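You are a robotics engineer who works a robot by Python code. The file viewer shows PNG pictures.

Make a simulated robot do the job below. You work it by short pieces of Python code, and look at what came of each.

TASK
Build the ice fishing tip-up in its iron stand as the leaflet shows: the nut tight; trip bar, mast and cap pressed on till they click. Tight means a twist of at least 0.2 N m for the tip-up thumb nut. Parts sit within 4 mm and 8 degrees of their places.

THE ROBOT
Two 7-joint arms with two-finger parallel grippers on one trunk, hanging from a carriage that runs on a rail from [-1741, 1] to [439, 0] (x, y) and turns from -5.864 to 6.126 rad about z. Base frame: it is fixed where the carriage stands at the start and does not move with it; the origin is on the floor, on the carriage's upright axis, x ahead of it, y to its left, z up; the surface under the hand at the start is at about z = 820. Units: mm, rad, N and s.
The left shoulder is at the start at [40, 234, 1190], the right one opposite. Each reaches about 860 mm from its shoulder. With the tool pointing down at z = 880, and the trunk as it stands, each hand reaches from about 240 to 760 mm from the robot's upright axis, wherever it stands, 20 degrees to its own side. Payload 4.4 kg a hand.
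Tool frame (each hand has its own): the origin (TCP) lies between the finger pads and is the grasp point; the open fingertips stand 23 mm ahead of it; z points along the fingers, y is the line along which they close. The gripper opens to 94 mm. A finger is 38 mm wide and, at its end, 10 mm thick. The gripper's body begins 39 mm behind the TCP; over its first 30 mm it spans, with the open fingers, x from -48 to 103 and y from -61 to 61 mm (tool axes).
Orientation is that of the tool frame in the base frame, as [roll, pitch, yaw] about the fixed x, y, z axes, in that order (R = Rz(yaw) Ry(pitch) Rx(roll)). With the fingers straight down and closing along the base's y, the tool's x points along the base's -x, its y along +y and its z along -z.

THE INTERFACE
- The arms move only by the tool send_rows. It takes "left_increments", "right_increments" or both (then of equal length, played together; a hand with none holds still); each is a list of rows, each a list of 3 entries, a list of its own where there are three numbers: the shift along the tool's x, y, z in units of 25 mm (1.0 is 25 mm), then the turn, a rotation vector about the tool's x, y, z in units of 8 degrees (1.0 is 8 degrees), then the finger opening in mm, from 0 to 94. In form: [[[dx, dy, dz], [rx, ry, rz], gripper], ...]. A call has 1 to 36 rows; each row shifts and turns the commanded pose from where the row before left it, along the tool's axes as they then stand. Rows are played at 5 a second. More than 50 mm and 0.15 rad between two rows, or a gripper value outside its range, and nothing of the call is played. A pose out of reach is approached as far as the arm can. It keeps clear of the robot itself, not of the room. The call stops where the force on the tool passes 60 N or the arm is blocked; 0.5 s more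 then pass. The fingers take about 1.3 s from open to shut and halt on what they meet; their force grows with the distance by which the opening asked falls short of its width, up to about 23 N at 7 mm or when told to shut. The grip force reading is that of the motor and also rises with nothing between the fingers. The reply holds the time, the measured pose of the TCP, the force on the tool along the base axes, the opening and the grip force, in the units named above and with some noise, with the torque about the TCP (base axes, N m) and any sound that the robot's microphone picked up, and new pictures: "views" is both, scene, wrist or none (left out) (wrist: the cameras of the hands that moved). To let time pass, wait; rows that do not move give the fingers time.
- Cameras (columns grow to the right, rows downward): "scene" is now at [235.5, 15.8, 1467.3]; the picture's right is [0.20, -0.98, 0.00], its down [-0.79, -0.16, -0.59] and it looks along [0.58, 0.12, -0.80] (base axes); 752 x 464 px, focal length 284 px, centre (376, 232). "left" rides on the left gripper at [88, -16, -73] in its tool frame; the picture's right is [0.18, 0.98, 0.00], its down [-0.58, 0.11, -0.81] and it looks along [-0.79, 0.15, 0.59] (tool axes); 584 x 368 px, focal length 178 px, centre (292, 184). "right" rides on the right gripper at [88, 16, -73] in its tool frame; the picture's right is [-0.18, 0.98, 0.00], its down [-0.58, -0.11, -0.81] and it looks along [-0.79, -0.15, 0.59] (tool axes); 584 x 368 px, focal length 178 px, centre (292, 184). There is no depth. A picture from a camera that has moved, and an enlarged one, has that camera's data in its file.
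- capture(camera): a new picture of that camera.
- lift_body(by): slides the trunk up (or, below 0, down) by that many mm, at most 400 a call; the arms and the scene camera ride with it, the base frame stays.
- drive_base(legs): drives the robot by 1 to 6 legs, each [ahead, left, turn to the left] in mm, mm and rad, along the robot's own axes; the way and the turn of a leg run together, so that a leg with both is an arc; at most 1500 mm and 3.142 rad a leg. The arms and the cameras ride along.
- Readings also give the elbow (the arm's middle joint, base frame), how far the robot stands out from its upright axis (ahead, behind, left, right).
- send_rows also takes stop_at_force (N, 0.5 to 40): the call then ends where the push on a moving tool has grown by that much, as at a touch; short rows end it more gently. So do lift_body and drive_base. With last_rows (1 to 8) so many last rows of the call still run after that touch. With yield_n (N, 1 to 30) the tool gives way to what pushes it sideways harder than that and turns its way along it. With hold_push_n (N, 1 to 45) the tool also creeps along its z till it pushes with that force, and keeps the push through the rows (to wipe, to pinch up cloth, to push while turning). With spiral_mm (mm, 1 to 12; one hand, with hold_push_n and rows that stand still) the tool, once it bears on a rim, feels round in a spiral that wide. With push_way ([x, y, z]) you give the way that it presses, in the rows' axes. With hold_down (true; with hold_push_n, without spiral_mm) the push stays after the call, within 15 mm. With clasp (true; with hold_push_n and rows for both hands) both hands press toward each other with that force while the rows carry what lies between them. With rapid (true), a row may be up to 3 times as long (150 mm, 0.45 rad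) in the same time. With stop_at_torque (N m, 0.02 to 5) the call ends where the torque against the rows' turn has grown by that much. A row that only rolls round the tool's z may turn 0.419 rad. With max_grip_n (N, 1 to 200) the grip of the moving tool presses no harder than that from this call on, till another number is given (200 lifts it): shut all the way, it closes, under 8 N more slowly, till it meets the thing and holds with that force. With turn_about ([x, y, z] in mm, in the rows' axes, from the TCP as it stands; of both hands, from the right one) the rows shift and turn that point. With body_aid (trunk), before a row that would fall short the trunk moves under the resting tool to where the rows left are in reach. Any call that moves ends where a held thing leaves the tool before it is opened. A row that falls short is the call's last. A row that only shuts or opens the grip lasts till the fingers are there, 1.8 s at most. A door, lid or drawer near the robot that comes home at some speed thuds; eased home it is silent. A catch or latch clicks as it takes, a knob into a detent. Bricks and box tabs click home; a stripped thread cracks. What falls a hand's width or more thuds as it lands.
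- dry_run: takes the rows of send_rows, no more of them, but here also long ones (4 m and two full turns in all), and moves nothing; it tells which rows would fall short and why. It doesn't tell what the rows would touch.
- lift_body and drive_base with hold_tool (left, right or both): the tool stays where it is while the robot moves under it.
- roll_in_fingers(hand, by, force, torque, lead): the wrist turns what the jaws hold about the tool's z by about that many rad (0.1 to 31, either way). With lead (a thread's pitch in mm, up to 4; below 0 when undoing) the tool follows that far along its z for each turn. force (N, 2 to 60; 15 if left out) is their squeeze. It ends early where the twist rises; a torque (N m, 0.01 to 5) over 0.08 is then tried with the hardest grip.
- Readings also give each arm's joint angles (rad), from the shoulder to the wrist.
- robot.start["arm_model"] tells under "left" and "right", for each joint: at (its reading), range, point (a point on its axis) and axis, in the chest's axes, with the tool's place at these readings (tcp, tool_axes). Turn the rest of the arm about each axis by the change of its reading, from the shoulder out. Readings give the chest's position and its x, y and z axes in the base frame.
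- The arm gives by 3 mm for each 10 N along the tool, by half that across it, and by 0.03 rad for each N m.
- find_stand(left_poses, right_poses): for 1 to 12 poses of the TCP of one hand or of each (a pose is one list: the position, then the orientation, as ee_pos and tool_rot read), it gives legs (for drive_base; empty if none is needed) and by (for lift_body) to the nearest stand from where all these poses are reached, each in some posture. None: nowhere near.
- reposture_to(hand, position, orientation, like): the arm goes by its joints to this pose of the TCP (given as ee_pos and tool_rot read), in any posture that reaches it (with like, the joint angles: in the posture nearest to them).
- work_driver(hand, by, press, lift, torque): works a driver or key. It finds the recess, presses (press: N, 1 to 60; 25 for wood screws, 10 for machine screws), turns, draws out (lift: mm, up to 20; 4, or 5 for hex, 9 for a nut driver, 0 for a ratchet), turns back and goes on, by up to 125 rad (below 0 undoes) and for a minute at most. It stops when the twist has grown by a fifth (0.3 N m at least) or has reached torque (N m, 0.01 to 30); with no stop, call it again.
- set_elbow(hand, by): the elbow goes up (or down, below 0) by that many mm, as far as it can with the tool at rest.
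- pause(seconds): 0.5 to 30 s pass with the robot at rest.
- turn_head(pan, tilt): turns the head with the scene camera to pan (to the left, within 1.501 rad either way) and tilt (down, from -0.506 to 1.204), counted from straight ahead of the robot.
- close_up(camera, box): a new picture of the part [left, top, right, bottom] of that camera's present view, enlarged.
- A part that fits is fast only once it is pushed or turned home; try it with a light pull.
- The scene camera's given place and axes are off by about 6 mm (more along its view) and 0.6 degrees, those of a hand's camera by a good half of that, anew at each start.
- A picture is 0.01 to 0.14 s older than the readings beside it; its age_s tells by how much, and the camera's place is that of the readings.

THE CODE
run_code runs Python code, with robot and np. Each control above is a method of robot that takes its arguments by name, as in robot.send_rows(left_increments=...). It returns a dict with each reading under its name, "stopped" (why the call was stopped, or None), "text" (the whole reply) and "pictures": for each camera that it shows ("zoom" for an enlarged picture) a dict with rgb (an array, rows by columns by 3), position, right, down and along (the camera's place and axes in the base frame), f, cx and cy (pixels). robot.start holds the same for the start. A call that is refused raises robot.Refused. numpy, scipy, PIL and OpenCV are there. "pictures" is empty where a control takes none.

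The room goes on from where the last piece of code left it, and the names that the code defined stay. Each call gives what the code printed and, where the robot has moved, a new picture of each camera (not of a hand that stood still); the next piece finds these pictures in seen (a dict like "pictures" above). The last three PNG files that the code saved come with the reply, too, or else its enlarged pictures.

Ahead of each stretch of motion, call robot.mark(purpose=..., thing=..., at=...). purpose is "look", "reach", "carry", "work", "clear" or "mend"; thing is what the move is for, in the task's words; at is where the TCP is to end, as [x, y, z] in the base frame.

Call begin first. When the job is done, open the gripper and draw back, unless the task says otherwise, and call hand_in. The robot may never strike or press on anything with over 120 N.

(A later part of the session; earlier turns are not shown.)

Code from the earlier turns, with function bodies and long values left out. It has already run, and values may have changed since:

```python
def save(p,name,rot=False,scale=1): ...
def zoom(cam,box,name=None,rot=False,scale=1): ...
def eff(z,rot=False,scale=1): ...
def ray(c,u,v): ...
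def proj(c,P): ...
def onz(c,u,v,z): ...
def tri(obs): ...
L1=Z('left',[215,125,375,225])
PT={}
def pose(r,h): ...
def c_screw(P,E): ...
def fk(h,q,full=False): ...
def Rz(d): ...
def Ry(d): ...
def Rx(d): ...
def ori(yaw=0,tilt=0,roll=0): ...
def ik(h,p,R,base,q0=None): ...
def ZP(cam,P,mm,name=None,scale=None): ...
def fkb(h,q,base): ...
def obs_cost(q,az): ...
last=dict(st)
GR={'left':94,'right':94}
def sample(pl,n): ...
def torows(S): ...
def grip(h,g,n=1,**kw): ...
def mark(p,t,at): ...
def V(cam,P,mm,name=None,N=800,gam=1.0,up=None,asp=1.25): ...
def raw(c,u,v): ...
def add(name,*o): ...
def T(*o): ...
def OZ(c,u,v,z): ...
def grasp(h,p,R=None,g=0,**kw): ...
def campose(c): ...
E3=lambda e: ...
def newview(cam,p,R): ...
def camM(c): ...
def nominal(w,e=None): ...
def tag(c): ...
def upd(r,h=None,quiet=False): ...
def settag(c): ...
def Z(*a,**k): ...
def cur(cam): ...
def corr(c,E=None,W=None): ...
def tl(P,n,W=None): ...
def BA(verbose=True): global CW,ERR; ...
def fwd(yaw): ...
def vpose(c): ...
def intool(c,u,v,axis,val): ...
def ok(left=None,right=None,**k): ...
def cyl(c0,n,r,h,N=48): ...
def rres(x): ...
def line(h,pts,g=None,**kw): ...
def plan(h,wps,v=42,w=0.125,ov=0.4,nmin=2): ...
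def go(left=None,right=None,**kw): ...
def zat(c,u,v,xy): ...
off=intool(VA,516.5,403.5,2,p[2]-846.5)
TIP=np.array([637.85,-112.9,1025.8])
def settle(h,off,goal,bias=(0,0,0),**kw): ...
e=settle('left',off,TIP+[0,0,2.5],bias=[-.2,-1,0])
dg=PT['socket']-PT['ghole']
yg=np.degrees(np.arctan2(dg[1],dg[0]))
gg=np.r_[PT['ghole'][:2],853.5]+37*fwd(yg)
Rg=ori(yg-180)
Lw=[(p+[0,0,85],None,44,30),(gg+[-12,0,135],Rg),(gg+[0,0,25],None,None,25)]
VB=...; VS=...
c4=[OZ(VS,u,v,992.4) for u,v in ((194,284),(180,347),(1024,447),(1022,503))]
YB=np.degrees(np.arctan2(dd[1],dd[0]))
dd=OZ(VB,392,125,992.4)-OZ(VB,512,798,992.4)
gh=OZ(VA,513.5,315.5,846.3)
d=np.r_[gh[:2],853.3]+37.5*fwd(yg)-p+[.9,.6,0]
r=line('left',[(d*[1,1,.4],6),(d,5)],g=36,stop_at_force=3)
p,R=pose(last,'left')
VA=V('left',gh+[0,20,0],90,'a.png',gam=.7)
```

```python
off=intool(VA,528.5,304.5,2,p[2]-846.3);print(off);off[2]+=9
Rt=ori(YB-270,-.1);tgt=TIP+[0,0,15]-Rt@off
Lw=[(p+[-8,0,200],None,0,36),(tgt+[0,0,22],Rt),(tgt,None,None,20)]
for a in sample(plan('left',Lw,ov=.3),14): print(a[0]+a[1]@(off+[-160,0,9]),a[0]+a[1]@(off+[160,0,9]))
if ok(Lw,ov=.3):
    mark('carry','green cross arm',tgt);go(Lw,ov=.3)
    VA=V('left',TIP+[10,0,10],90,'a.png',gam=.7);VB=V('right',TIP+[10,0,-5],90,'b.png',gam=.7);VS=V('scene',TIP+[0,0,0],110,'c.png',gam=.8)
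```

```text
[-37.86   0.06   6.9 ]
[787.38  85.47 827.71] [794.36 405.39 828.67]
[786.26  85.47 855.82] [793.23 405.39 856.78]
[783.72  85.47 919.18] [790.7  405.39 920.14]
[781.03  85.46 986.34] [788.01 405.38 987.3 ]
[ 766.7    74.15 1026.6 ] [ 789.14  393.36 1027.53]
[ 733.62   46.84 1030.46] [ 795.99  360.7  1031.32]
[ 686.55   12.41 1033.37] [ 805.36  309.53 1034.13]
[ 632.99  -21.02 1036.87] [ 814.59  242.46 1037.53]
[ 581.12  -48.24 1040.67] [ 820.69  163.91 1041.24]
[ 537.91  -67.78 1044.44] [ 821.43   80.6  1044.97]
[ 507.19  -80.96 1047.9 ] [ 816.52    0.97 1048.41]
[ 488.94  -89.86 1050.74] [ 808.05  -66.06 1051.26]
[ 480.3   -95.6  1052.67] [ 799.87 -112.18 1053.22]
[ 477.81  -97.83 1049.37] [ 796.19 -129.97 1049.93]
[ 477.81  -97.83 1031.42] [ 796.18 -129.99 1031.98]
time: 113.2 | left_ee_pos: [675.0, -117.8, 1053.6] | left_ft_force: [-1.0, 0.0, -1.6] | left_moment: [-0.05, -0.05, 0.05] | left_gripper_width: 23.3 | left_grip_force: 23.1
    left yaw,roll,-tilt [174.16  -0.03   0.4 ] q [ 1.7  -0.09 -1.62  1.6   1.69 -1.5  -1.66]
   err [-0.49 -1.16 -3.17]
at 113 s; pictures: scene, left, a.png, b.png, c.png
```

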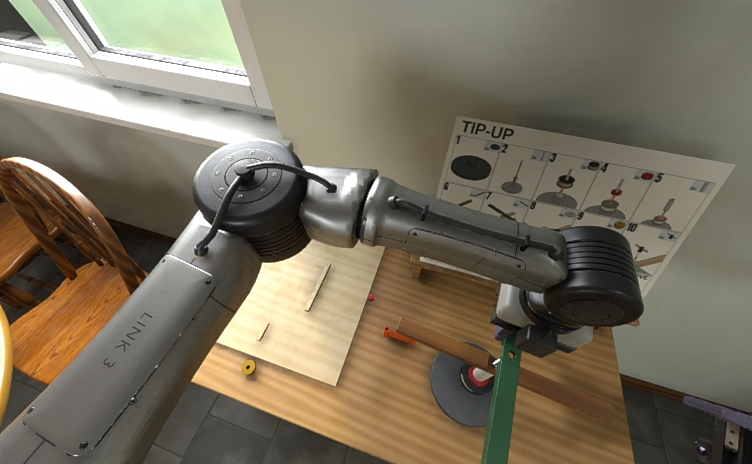

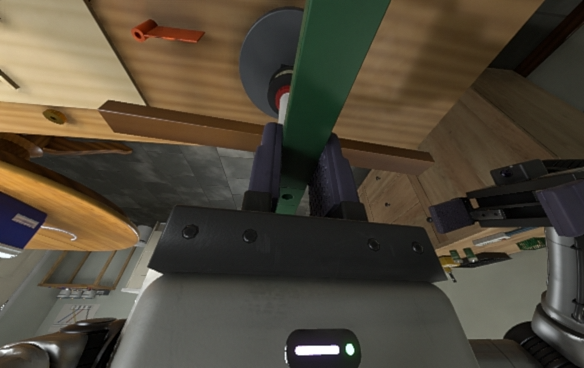

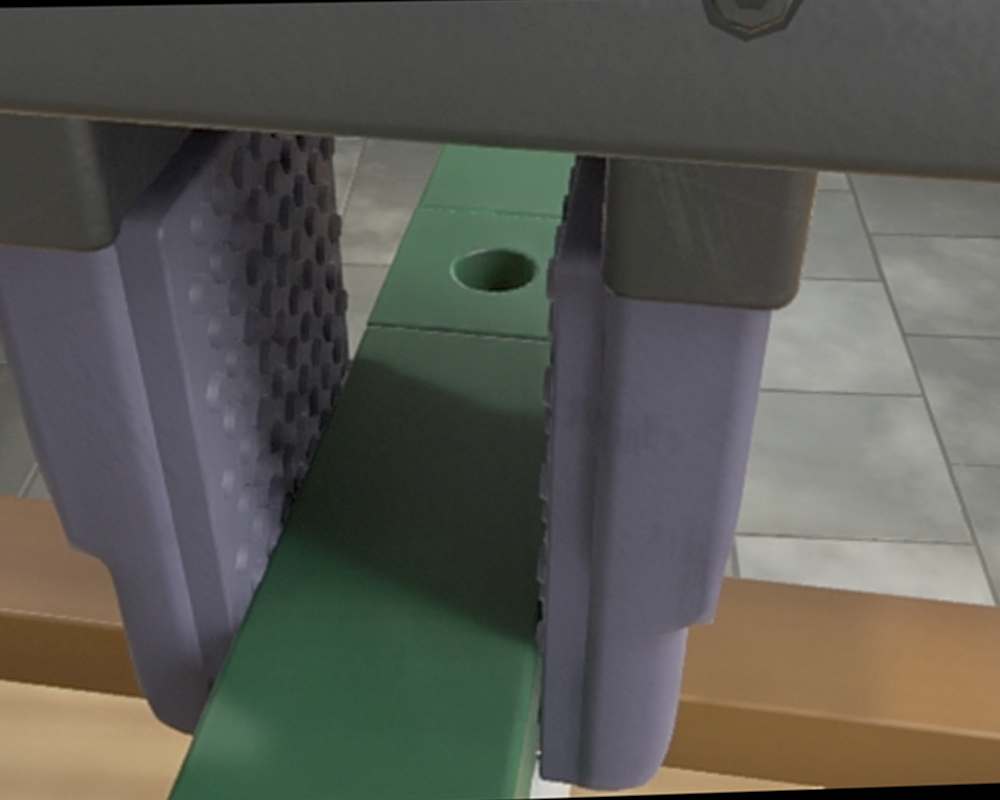

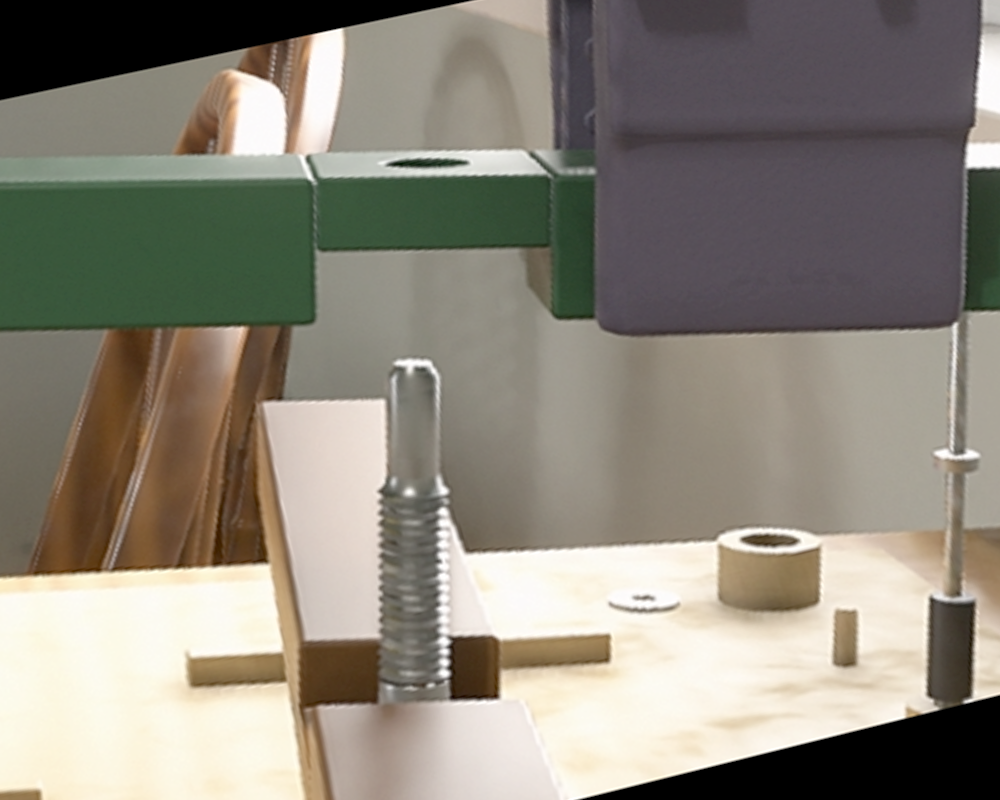

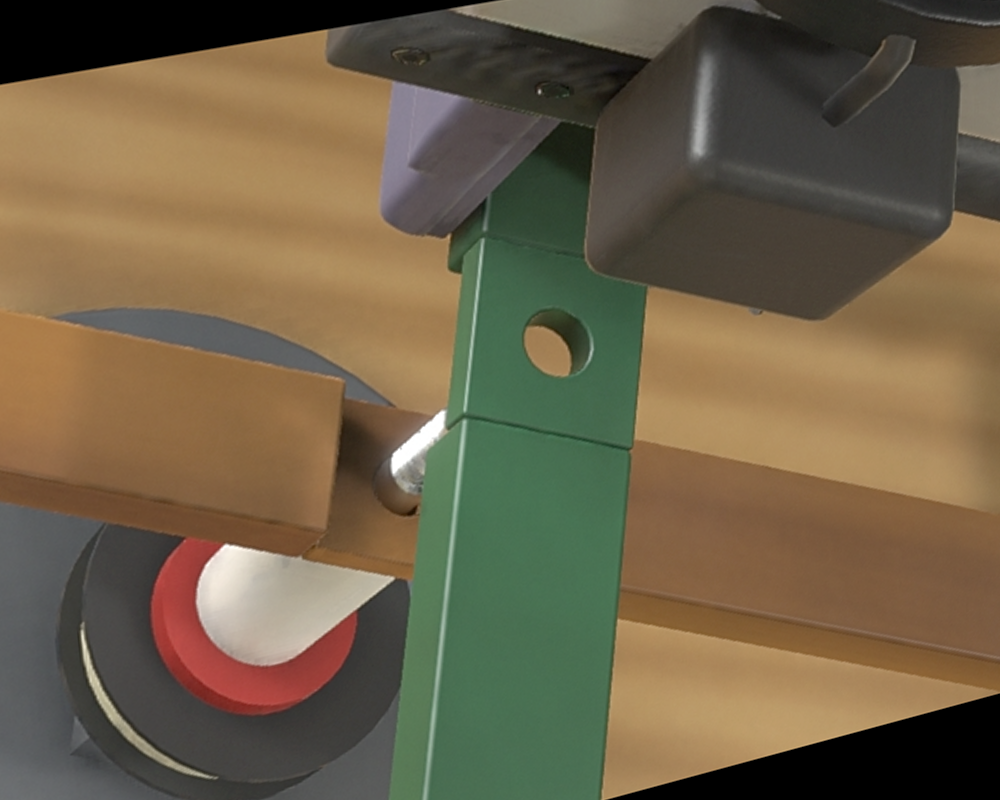

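```python
h3,e=T((VB,427.5,163),(VS,559,342.5),(VA,495,270));h2,e2=T((VB,427.5,163),(VA,495,270));h1,_=T((VB,427.5,163),(VS,559,342.5));print(h3,e,h2,h1,zat(VB,414,362,TIP))
dd=OZ(VS,644,290,h3[2])-OZ(VS,604,798,h3[2]);print('green yaw',np.degrees(np.arctan2(dd[1],dd[0])))
p,R=pose(last,'left');off=R.T@(h3-[0,0,8]-p);print(off)
e=settle('left',off,TIP+[-.1,0,3],bias=[0,-.8,0])
if np.linalg.norm(e[:2])<1.6:
    p,R=pose(last,'left');dz=982.5-(p+R@off)[2];exy=e*[1,1,0]
    mark('carry','green cross arm',p+exy+[0,0,dz])
    line('left',[(exy+[0,0,-2],2),(exy+[0,0,-22],4),(exy+[0,0,dz+10],5),(exy+[0,0,dz-2],2.5)],stop_at_force=4)
VA=V('left',TIP+[0,0,-35],90,'a.png',gam=.7);VB=V('right',TIP+[10,0,-40],90,'b.png',gam=.7);VS=V('scene',TIP+[0,0,-35],90,'c.png',gam=.8)
```

```text
[ 639.48 -113.73 1047.75] [0.11 0.18 0.16] [ 639.53 -113.87 1047.81] [ 639.47 -113.55 1047.8 ] [ 638.03 -112.93 1025.53]
green yaw -5.266551977754258
[-35.84  -0.43  13.6 ]
time: 114.5 | left_ee_pos: [672.3, -118.5, 1044.2] | left_ft_force: [-0.8, 0.7, -0.7] | left_moment: [-0.02, -0.04, -0.01] | left_gripper_width: 23.3 | left_grip_force: 22.6
    left yaw,roll,-tilt [174.16  -0.03   0.4 ] q [ 1.69 -0.09 -1.64  1.61  1.68 -1.49 -1.65]
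   moved [-2.7 -0.7 -9.4] stopped: None
   left to go [ 0.97  1.53 -1.55]
at 114 s; pictures: scene, left, a.png, b.png, c.png
```

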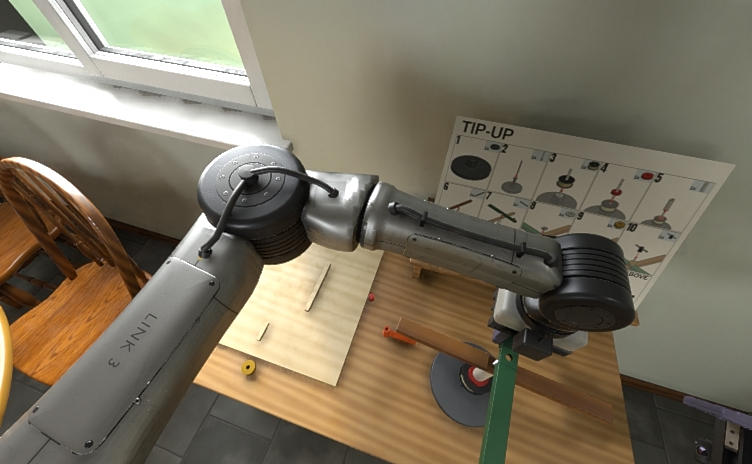

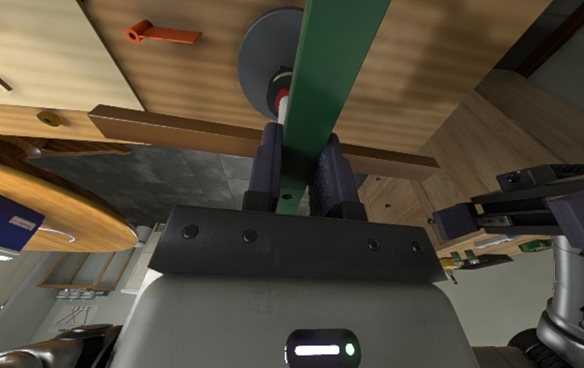

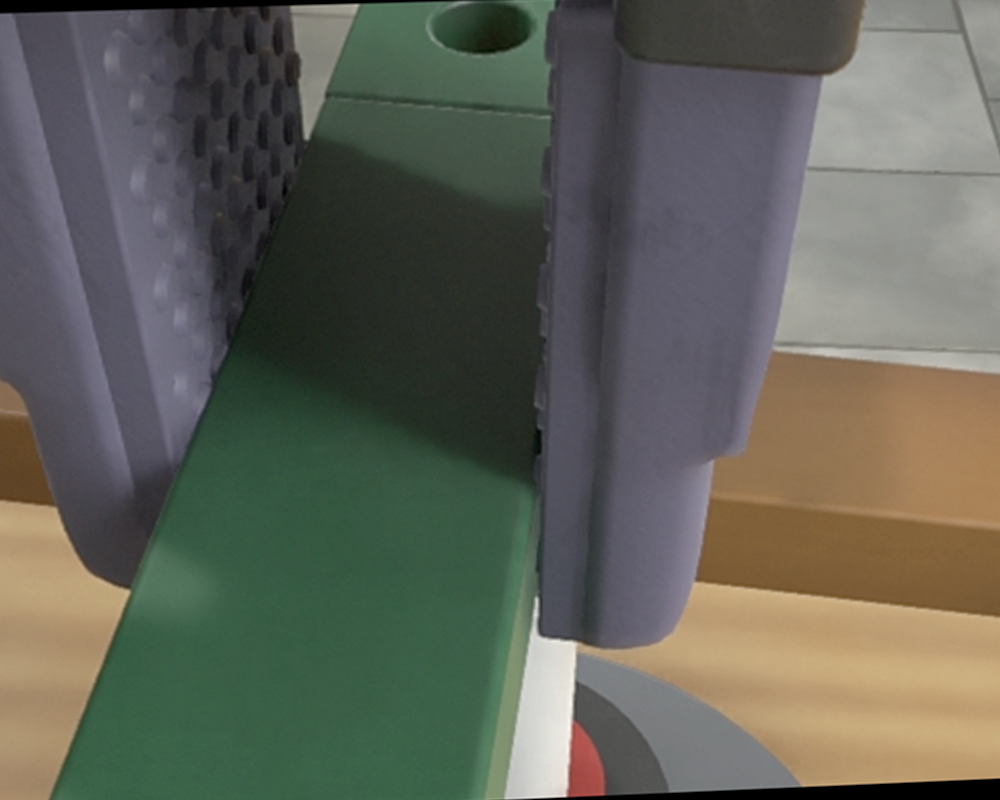

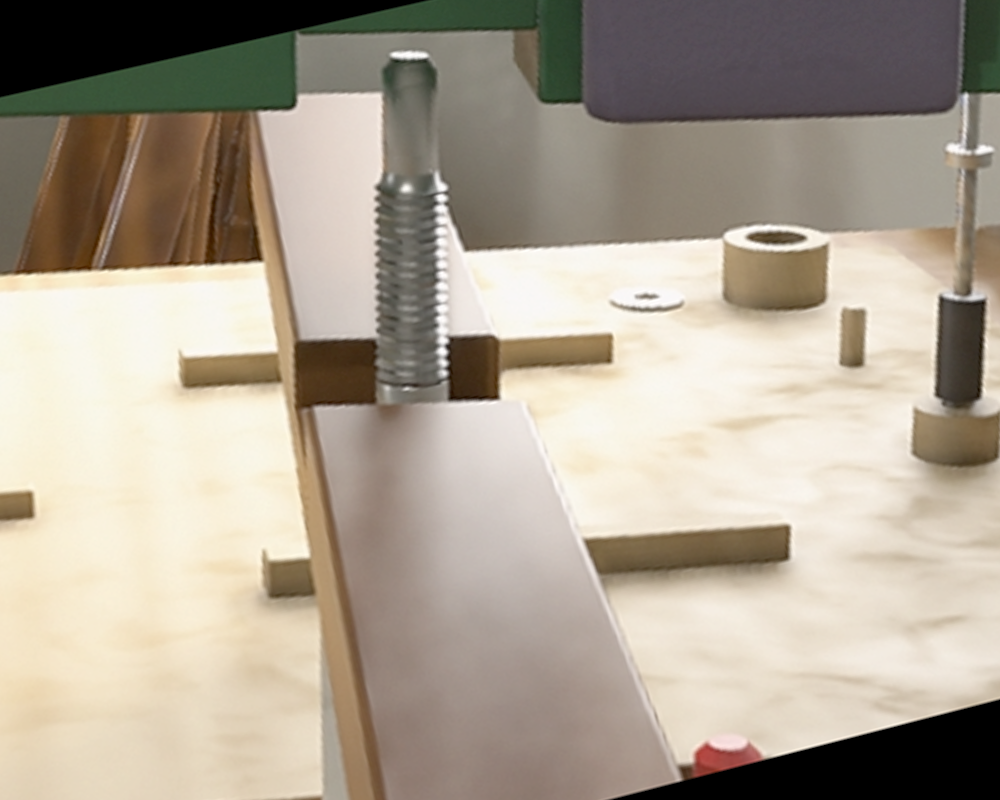

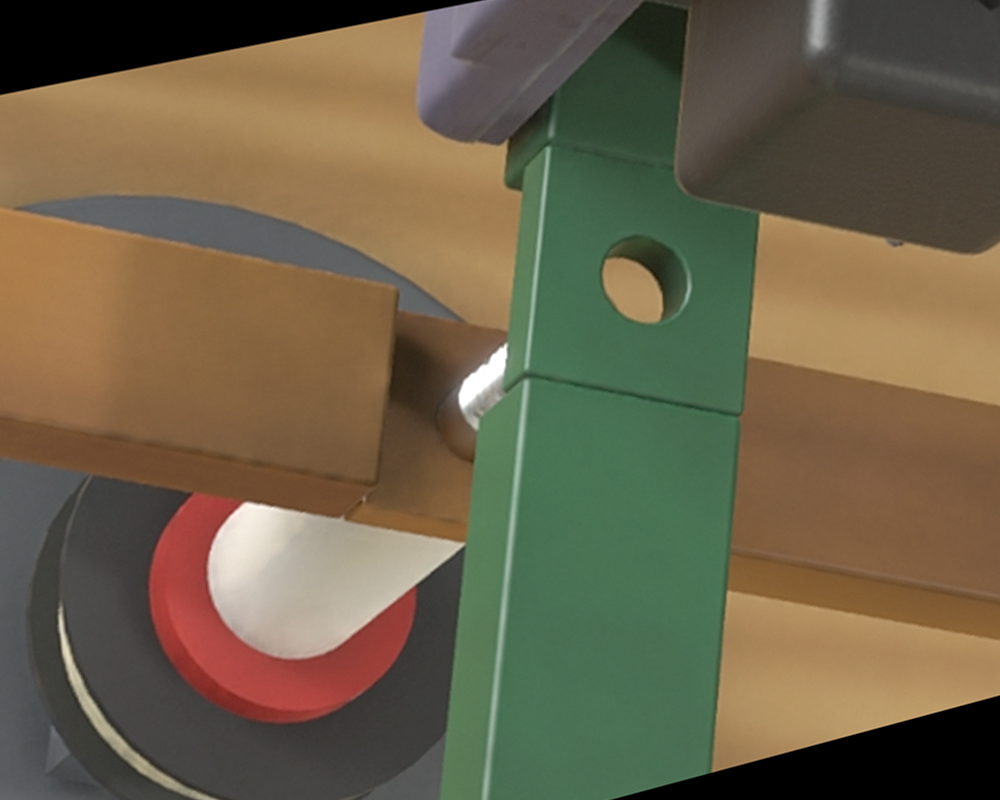

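```python
p,R=pose(last,'left');dz=982.5-(p+R@off)[2];exy=np.array([.5,1.4,0]);print(OZ(VS,646,280,(p+R@off)[2]+8))
mark('carry','green cross arm',p+exy+[0,0,dz])
line('left',[(exy+[0,0,-3],2),(exy+[0,0,-22],4),(exy+[0,0,dz+17],5),(exy+[0,0,dz-2],3)],stop_at_force=4)
p,R=pose(last,'left');print(p+R@off)
VB=V('right',TIP+[10,0,-30],90,'b.png',gam=.7);VS=V('scene',TIP+[0,0,-35],90,'c.png',gam=.8)
```

```text
[ 637.6  -113.47 1038.35]
time: 117.3 | left_ee_pos: [674.4, -114.3, 1012.4] | left_ft_force: [0.5, -0.5, -1.1] | left_moment: [-0.01, -0.05, 0.0] | left_gripper_width: 23.3 | left_grip_force: 22.4 | stopped in row 12 (left hand): the force on the tool changed by as much as was asked; the commanded pose now lies on the row's line, as far along as the tool got
    left yaw,roll,-tilt [174.16  -0.03   0.4 ] q [ 1.65 -0.09 -1.69  1.61  1.64 -1.44 -1.65]
   moved [  2.1   4.2 -31.8] stopped: stopped in row 12 (left hand): the force on the tool changed by as much as was asked; the commanded pose now lies on the row's line, as far along as the tool got
[ 638.88 -110.23  998.55]
at 117 s; pictures: scene, left, b.png, c.png
```

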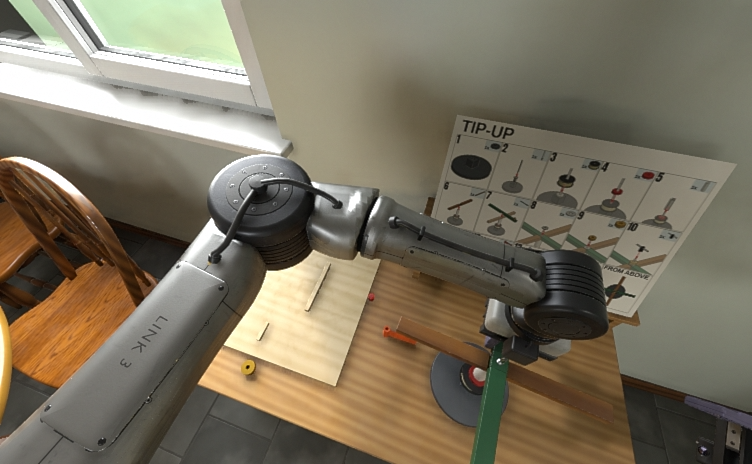

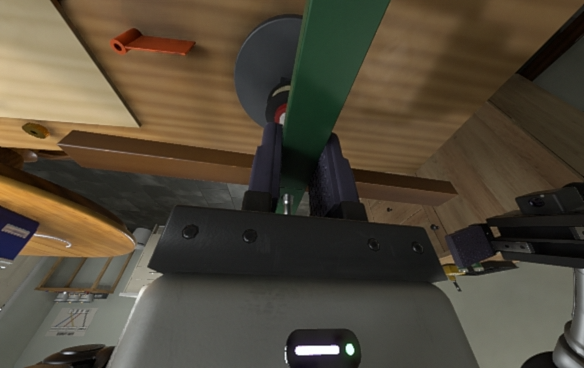

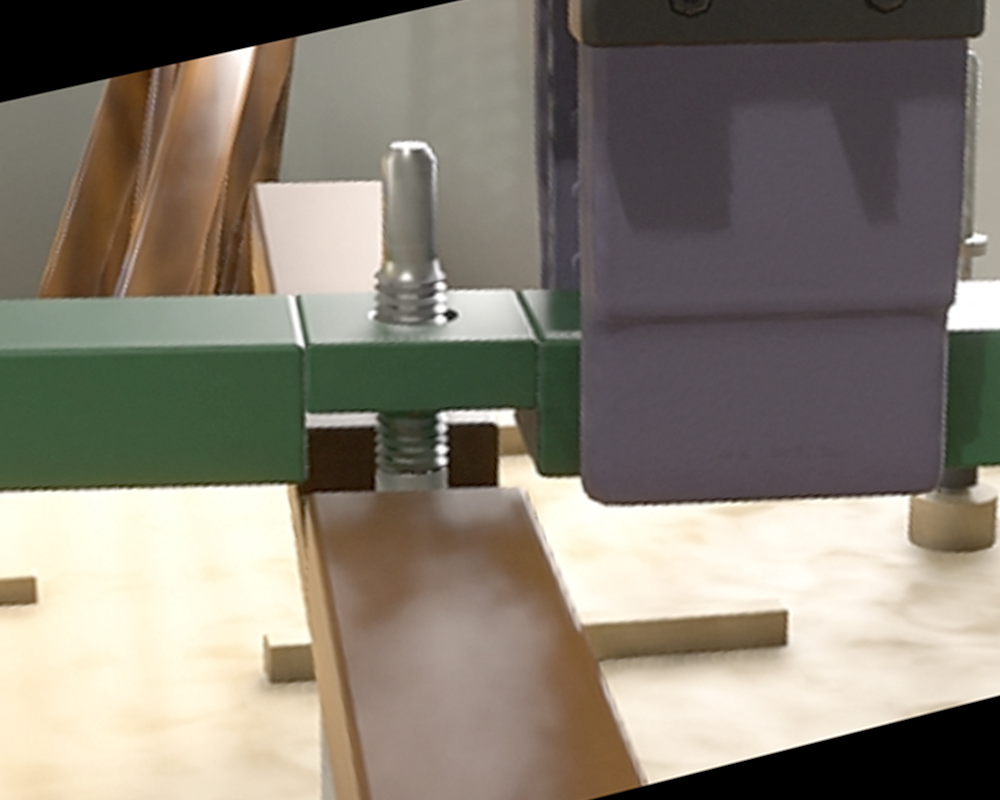

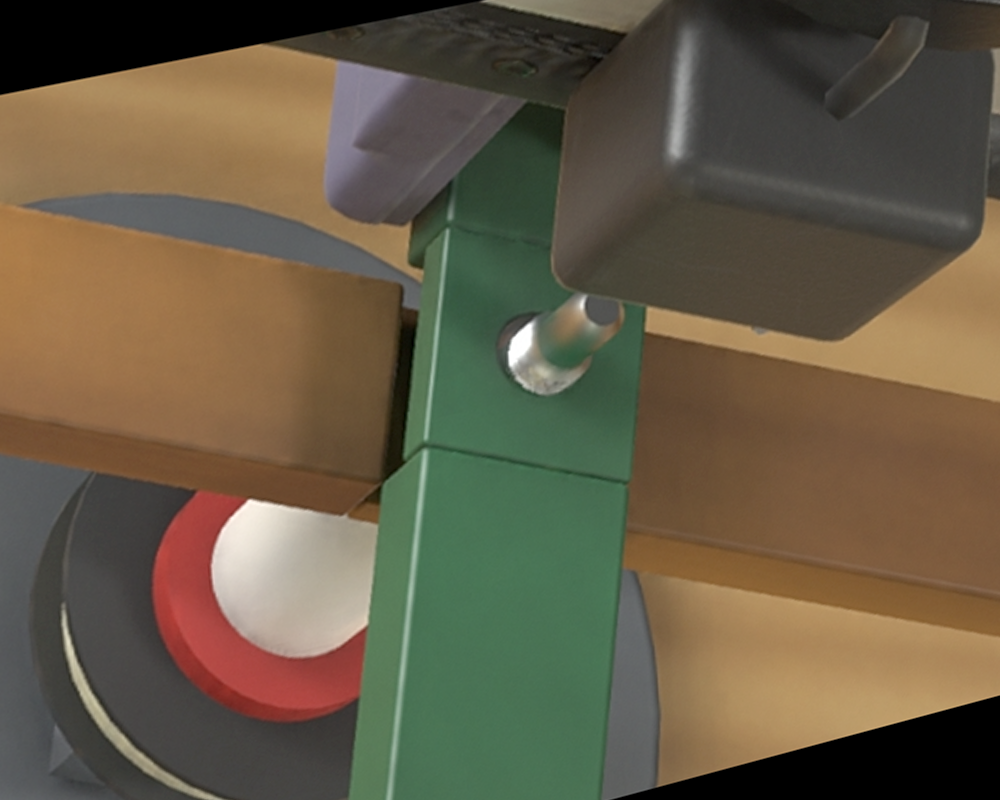

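```python
print('tip',T((VS,603,309),(VB,410,146)))
gc=T((VS,542,355),(VB,413,316));print('green hole',gc);zt=gc[0][2]
Rl=Rz(-(YB-90))
print('green corners',[Rl@(OZ(VS,u,v,zt)-TIP) for u,v in ((446,224),(424,446),(629,482))])
print('brown notch corners +y',[Rl@(OZ(VS,u,v,zt-16)-TIP) for u,v in ((403,287),(383,482))])
print('brown, right cam',[Rl@(OZ(VB,u,v,zt-16)-TIP) for u,v in ((498,424),(527,488),(304,493))])
print(robot.pause(seconds=0.5)['text'][:260])
```

```text
tip (array([ 638.02, -113.21, 1025.3 ]), array([0.31, 0.31]))
green hole (array([ 638.35, -112.76, 1006.1 ]), array([0.37, 0.37]))
green corners [array([ 13.68,  12.55, -19.7 ]), array([-11.91,  12.37, -19.7 ]), array([-11.63, -11.13, -19.7 ])]
brown notch corners +y [array([ 11.26,  12.45, -35.7 ]), array([-11.78,  12.31, -35.7 ])]
brown, right cam [array([ 10.89,  11.4 , -35.7 ]), array([ 11.12, -14.63, -35.7 ]), array([-12.94, -13.8 , -35.7 ])]
time: 117.8
left_ee_pos: [674.3, -114.3, 1012.4]
left_tool_rot: [-3.141, -0.007, -0.102]
left_ft_force: [0.5, 0.3, -0.8]
left_mean force: [-0.04, -0.17, -0.8]
left_moment: [0.0, -0.04, -0.03]
left_gripper_width: 23.3
left_grip_force: 23.2
left_joint angles: [1
at 118 s; pictures: scene
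```

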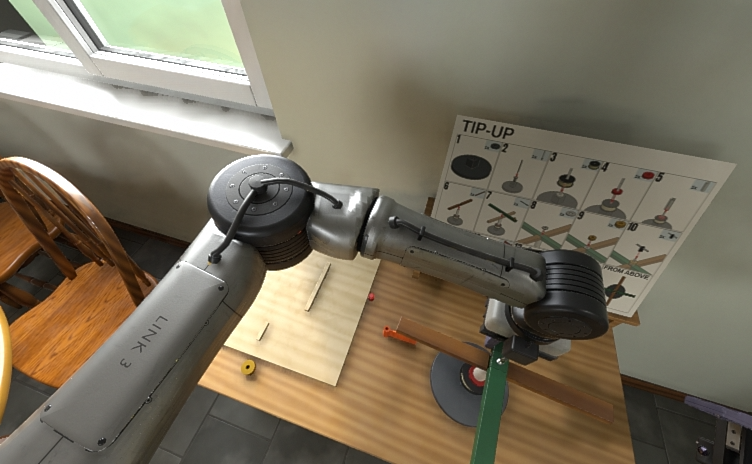

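```python
p,R=pose(last,'left');exy=np.array([-1.4,-2.3,0])
mark('carry','green cross arm',p+exy+[0,0,-16])
line('left',[(exy+[0,0,.3],1.5),(exy+[0,0,-3],1.5),(exy+[0,0,-17.5],3)],stop_at_force=6)
p,R=pose(last,'left');print(p+R@off)
VB=V('right',TIP+[10,0,-30],90,'b.png',gam=.7);VS=V('scene',TIP+[0,0,-35],90,'c.png',gam=.8)
```

```text
time: 120.1 | left_ee_pos: [671.5, -118.5, 996.0] | left_ft_force: [-0.1, 0.5, 3.6] | left_moment: [0.05, 0.04, 0.0] | left_gripper_width: 23.3 | left_grip_force: 23.0
    left yaw,roll,-tilt [174.21  -0.09   0.46] q [ 1.62 -0.1  -1.71  1.6   1.62 -1.43 -1.64]
   moved [ -2.9  -4.2 -16.4] stopped: None
[ 636.   -114.45  982.11]
at 120 s; pictures: scene, left, b.png, c.png
```

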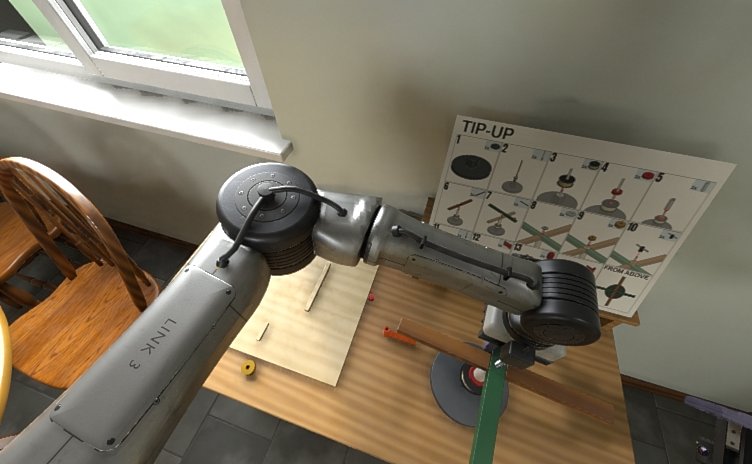

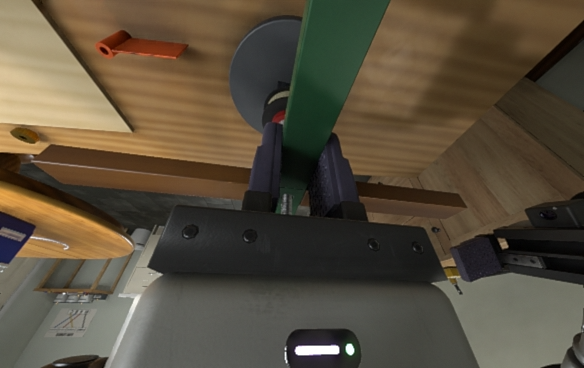

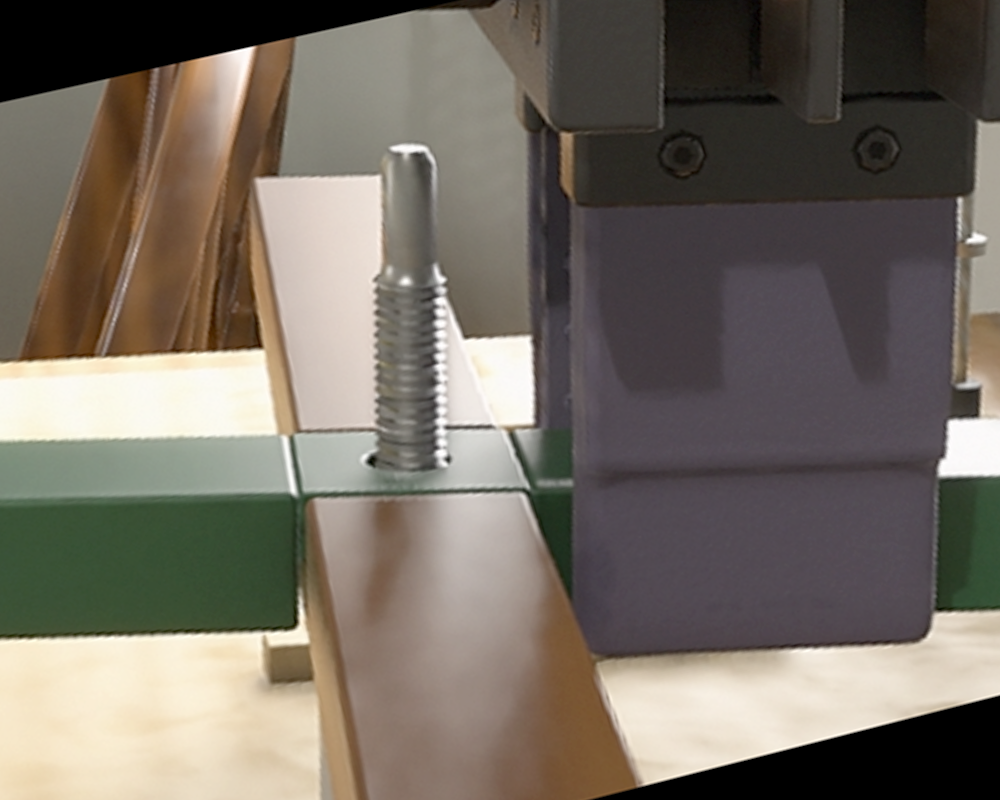

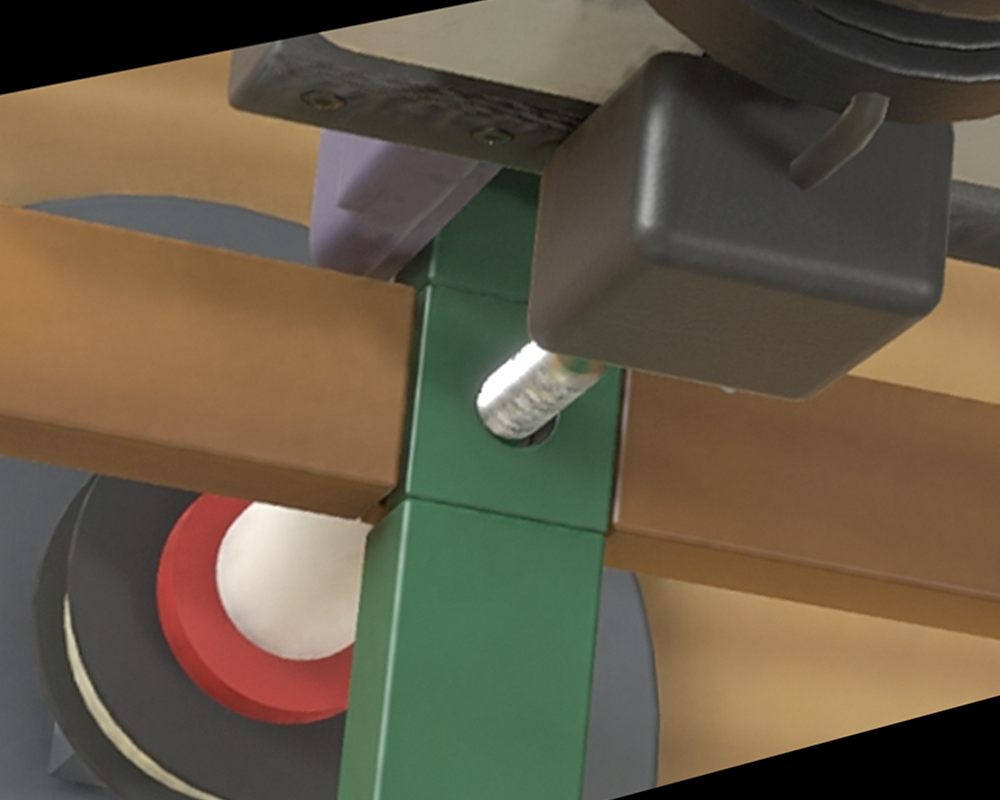

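```python
p,R=pose(last,'left');gw=np.r_[PT['washer'][:2],851];Rw=ori(-3)
Lw=[(p+[0,0,80],None,44,30),([750,250,1050],ori(-80)),(gw+[0,0,100],Rw,38),(gw+[0,0,17],None,None,25)]
for a in sample(plan('left',Lw,ov=.4,w=.14),14): print(a[0],a[0]+a[1]@[110,-16,-65])
if ok(Lw,ov=.4,w=.14):
    mark('clear','green cross arm',Lw[0][0]);grip('left',44)
    mark('reach','washer',gw);go(Lw,ov=.4,w=.14)
    VA=V('left',PT['washer']+[0,0,8],90,'a.png',gam=.8);VB=V('right',TIP+[0,0,-40],230,'b.png',gam=.8,asp=1.7);VS=V('scene',TIP+[0,0,-20],70,'c.png',gam=.8)
```

```text
[ 671.5 -118.5  996. ] [ 782.02 -113.72 1061.9 ]
[ 671.5  -118.5  1033.56] [ 782.02 -113.72 1099.46]
[ 673.4  -109.43 1075.  ] [ 783.6   -99.6  1140.89]
[ 680.96  -73.46 1072.94] [ 787.61  -43.87 1138.76]
[ 692.59  -18.1  1069.18] [ 787.01   39.77 1134.87]
[ 706.47   48.   1064.69] [ 776.84  133.65 1130.2 ]
[ 720.8   116.21 1060.06] [ 758.25  220.67 1125.38]
[ 733.81  178.06 1055.8 ] [ 737.48  289.06 1120.96]
[ 750.66  247.03 1043.61] [ 715.33  352.39 1108.66]
[ 771.13  319.53 1022.03] [ 698.71  403.86 1087.04]
[790.92 382.58 996.99] [ 694.3   437.54 1061.99]
[809.64 441.95 973.09] [ 700.55  463.26 1038.09]
[822.77 483.57 955.53] [ 711.68  479.74 1020.53]
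[826.1  494.12 906.98] [715.41 483.9  971.98]
[826.1  494.12 869.1 ] [715.41 483.9  934.1 ]
time: 121.1 | left_ee_pos: [672.4, -118.4, 994.4] | left_ft_force: [-0.1, -0.4, 0.1] | left_mean force: [0.1, 0.12, 1.57] | left_moment: [0.02, -0.01, 0.0] | left_gripper_width: 44.1 | left_grip_force: 0.1
    left yaw,roll,-tilt [174.21  -0.09   0.46] q [ 1.62 -0.1  -1.71  1.6   1.61 -1.43 -1.64]
Traceback (most recent call last):
  File "code56", line 7, in <module>
    mark('reach','washer',gw);go(Lw,ov=.4,w=.14)
                              ~~^^^^^^^^^^^^^^^^
  File "code42", line 16, in go
    r=_go(left,right,**kw)
  File "code13", line 42, in go
    r=robot.send_rows(**{h+'_increments':x[i:i+36] for h,x in rows.items()},**kw)
Refused: row 20 steps farther than a row can; nothing moved
at 121 s; pictures: scene, left
```

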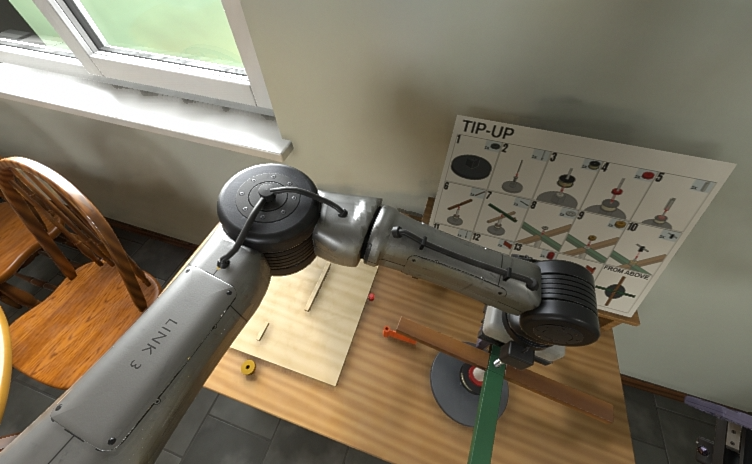

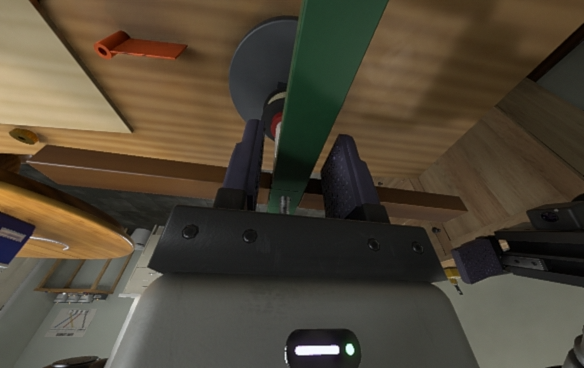

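```python
def _go(left=None,right=None,dry=False,v=42,w=0.125,ov=0.4,hold=0,**kw):
    pls={h:plan(h,x,v,w,ov) for h,x in (('left',left),('right',right)) if x}
    n=int(np.ceil(max(p[3] for p in pls.values())))
    while True:
        rows={h:torows(sample(p,n)) for h,p in pls.items()}
        if all(np.linalg.norm(a[0])*25<49 and np.radians(np.linalg.norm(a[1])*8)<.148 for x in rows.values() for a in x): break
        n+=1
    for h in rows: rows[h]+=[[[0,0,0],[0,0,0],rows[h][-1][2]]]*hold
    print(n,'rows')
    for i in range(0,n+hold,36):
        r=robot.send_rows(**{h+'_increments':x[i:i+36] for h,x in rows.items()},**kw)
        upd(r,list(rows)[0] if len(rows)==1 else None)
        for h in rows: GR[h]=rows[h][i:i+36][-1][2]
        if r['stopped']: break
    return r
p,R=pose(last,'left')
Lw=[(p+[3,0,80],None,44,30),([750,250,1050],ori(-80)),(gw+[0,0,100],Rw,38),(gw+[0,0,17],None,None,25)]
go(Lw,ov=.38,w=.135)
VA=V('left',PT['washer']+[0,0,8],90,'a.png',gam=.8);VB=V('right',TIP+[0,0,-40],230,'b.png',gam=.8,asp=1.7);VS=V('scene',TIP+[0,0,-20],70,'c.png',gam=.8)
```

```text
37 rows
time: 128.9 | left_ee_pos: [823.4, 494.8, 875.7] | left_ft_force: [0.0, 0.8, 0.3] | left_moment: [-0.01, 0.0, -0.03] | left_gripper_width: 38.3 | left_grip_force: 0.1
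    left yaw,roll,-tilt [-2.78 -0.15  0.34] q [ 1.44  0.84 -1.83  1.13  1.65 -1.22  0.14]
time: 129.4 | left_ee_pos: [824.7, 495.4, 867.5] | left_ft_force: [0.0, 0.4, -0.6] | left_moment: [-0.01, 0.03, -0.02] | left_gripper_width: 38.3 | left_grip_force: 0.1
    left yaw,roll,-tilt [-2.78 -0.15  0.23] q [ 1.43  0.83 -1.82  1.11  1.65 -1.21  0.13]
   err [-2.9  -0.62 -0.5 ]
at 129 s; pictures: scene, left, a.png, b.png, c.png
```

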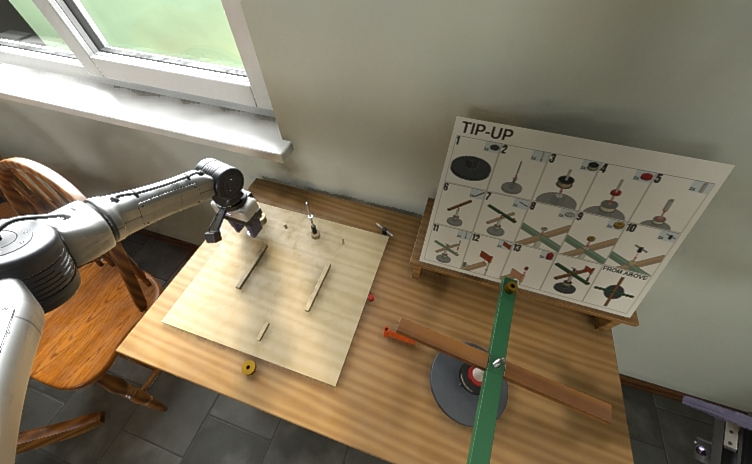

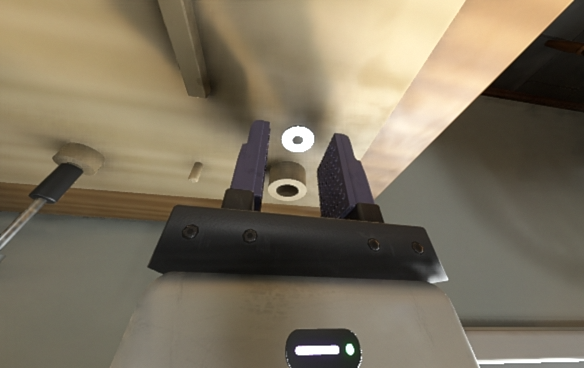

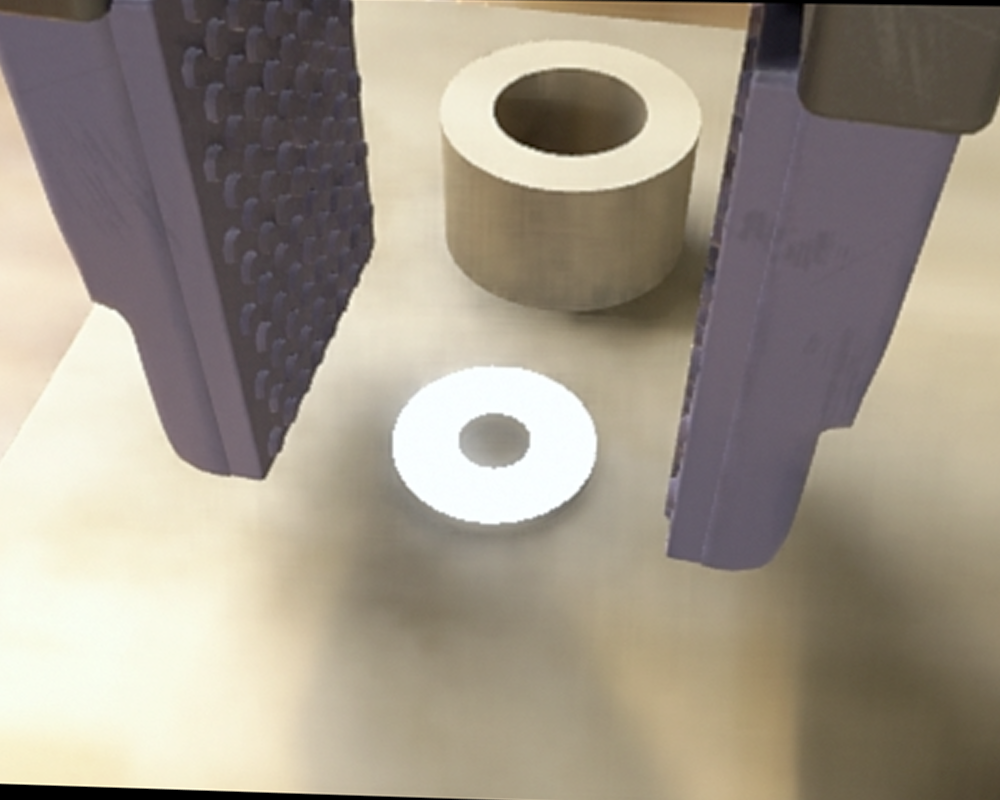

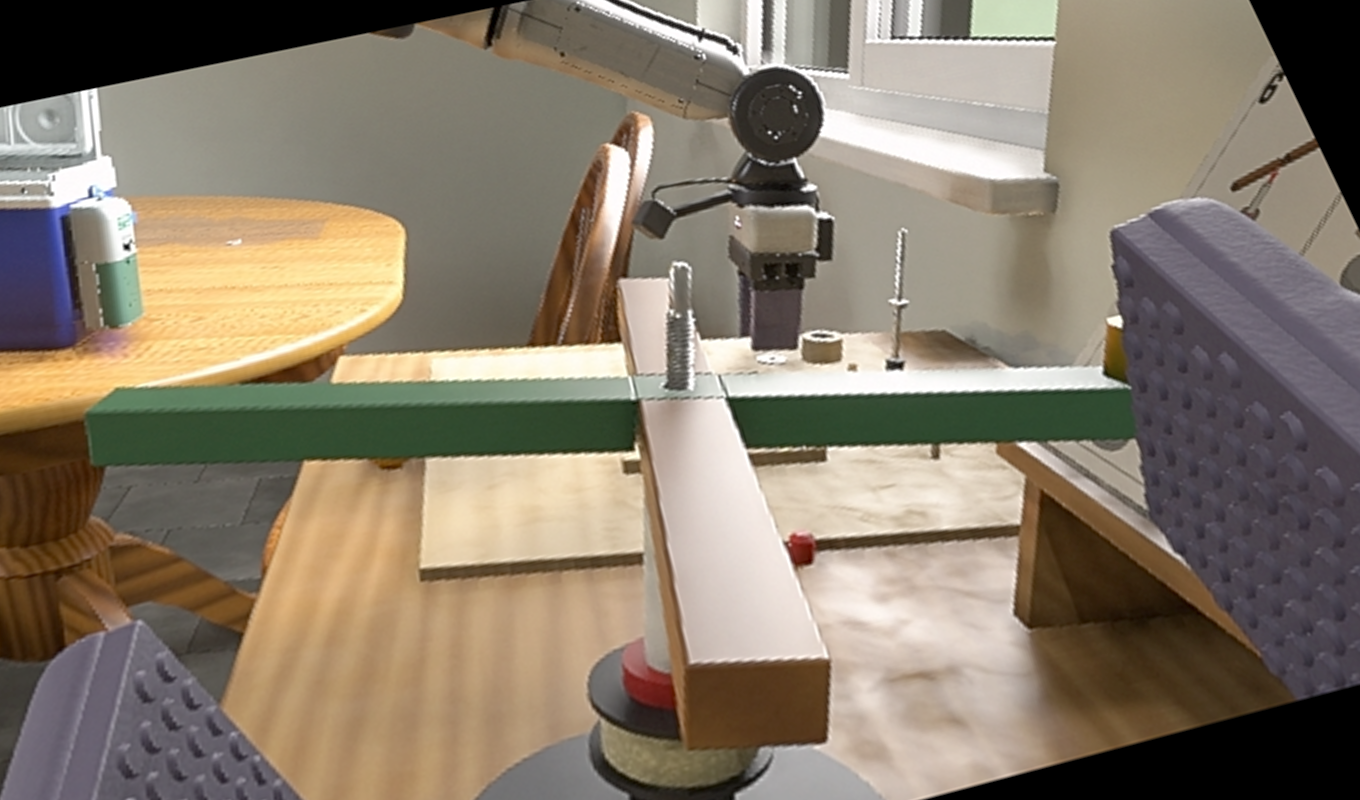

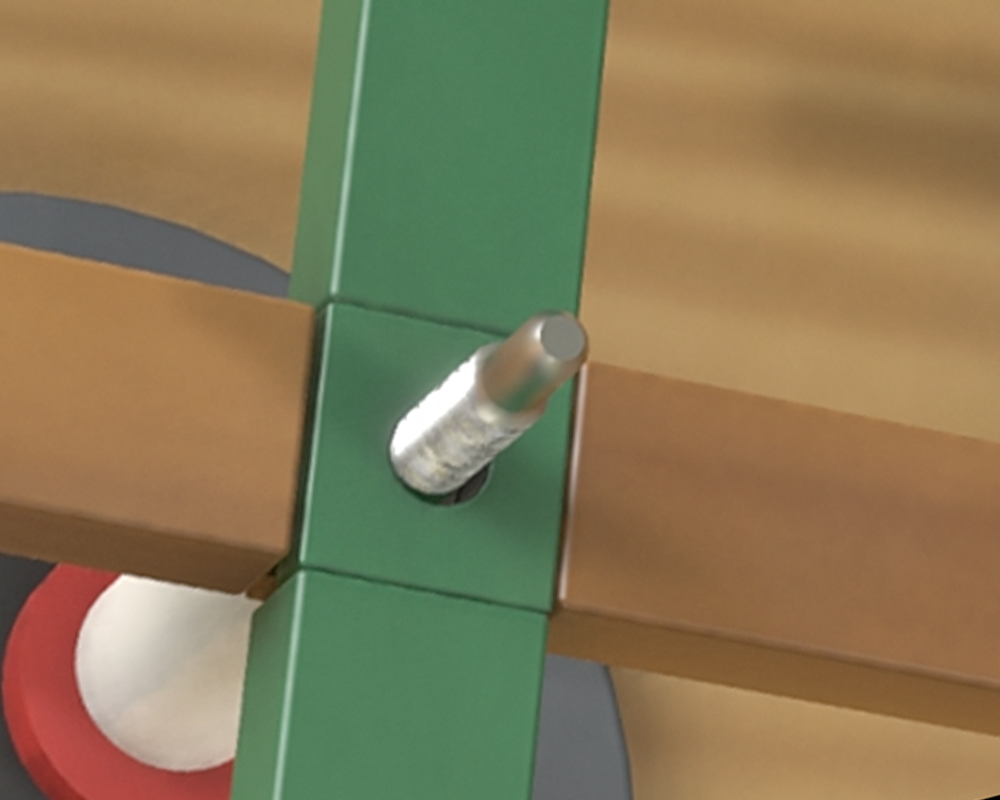

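```python
p,R=pose(last,'left');wc=OZ(VA,494.5,440,830.3);print(wc,R.T@(wc-p));TIP2=T((VS,563,339),(VB,680,264));print(TIP2)
d=(wc-p)*[.6,.8,0]
r=line('left',[(d+[0,0,-12],4),(d+[0,0,-20],1.2)],g=34,stop_at_force=2.5)
VA=V('left',PT['washer']+[0,0,4],60,'a.png',gam=.8)
```

```text
[829.11 496.96 830.3 ] [-4.48  1.86 37.18]
(array([ 637.83, -112.15, 1025.1 ]), array([0.16, 0.16]))
time: 131.9 | left_ee_pos: [826.6, 494.4, 850.9] | left_ft_force: [0.2, 0.5, 0.4] | left_moment: [0.04, -0.02, 0.01] | left_gripper_width: 34.3 | left_grip_force: 0.0 | stopped in row 10 (left hand): the force on the tool changed by as much as was asked; the commanded pose now lies on the row's line, as far along as the tool got
    left yaw,roll,-tilt [-2.78 -0.15  0.23] q [ 1.39  0.81 -1.81  1.06  1.65 -1.19  0.11]
   moved [  1.9  -1.  -16.6] stopped: stopped in row 10 (left hand): the force on the tool changed by as much as was asked; the commanded pose now lies on the row's line, as far along as the tool got
at 132 s; pictures: scene, left, a.png
```

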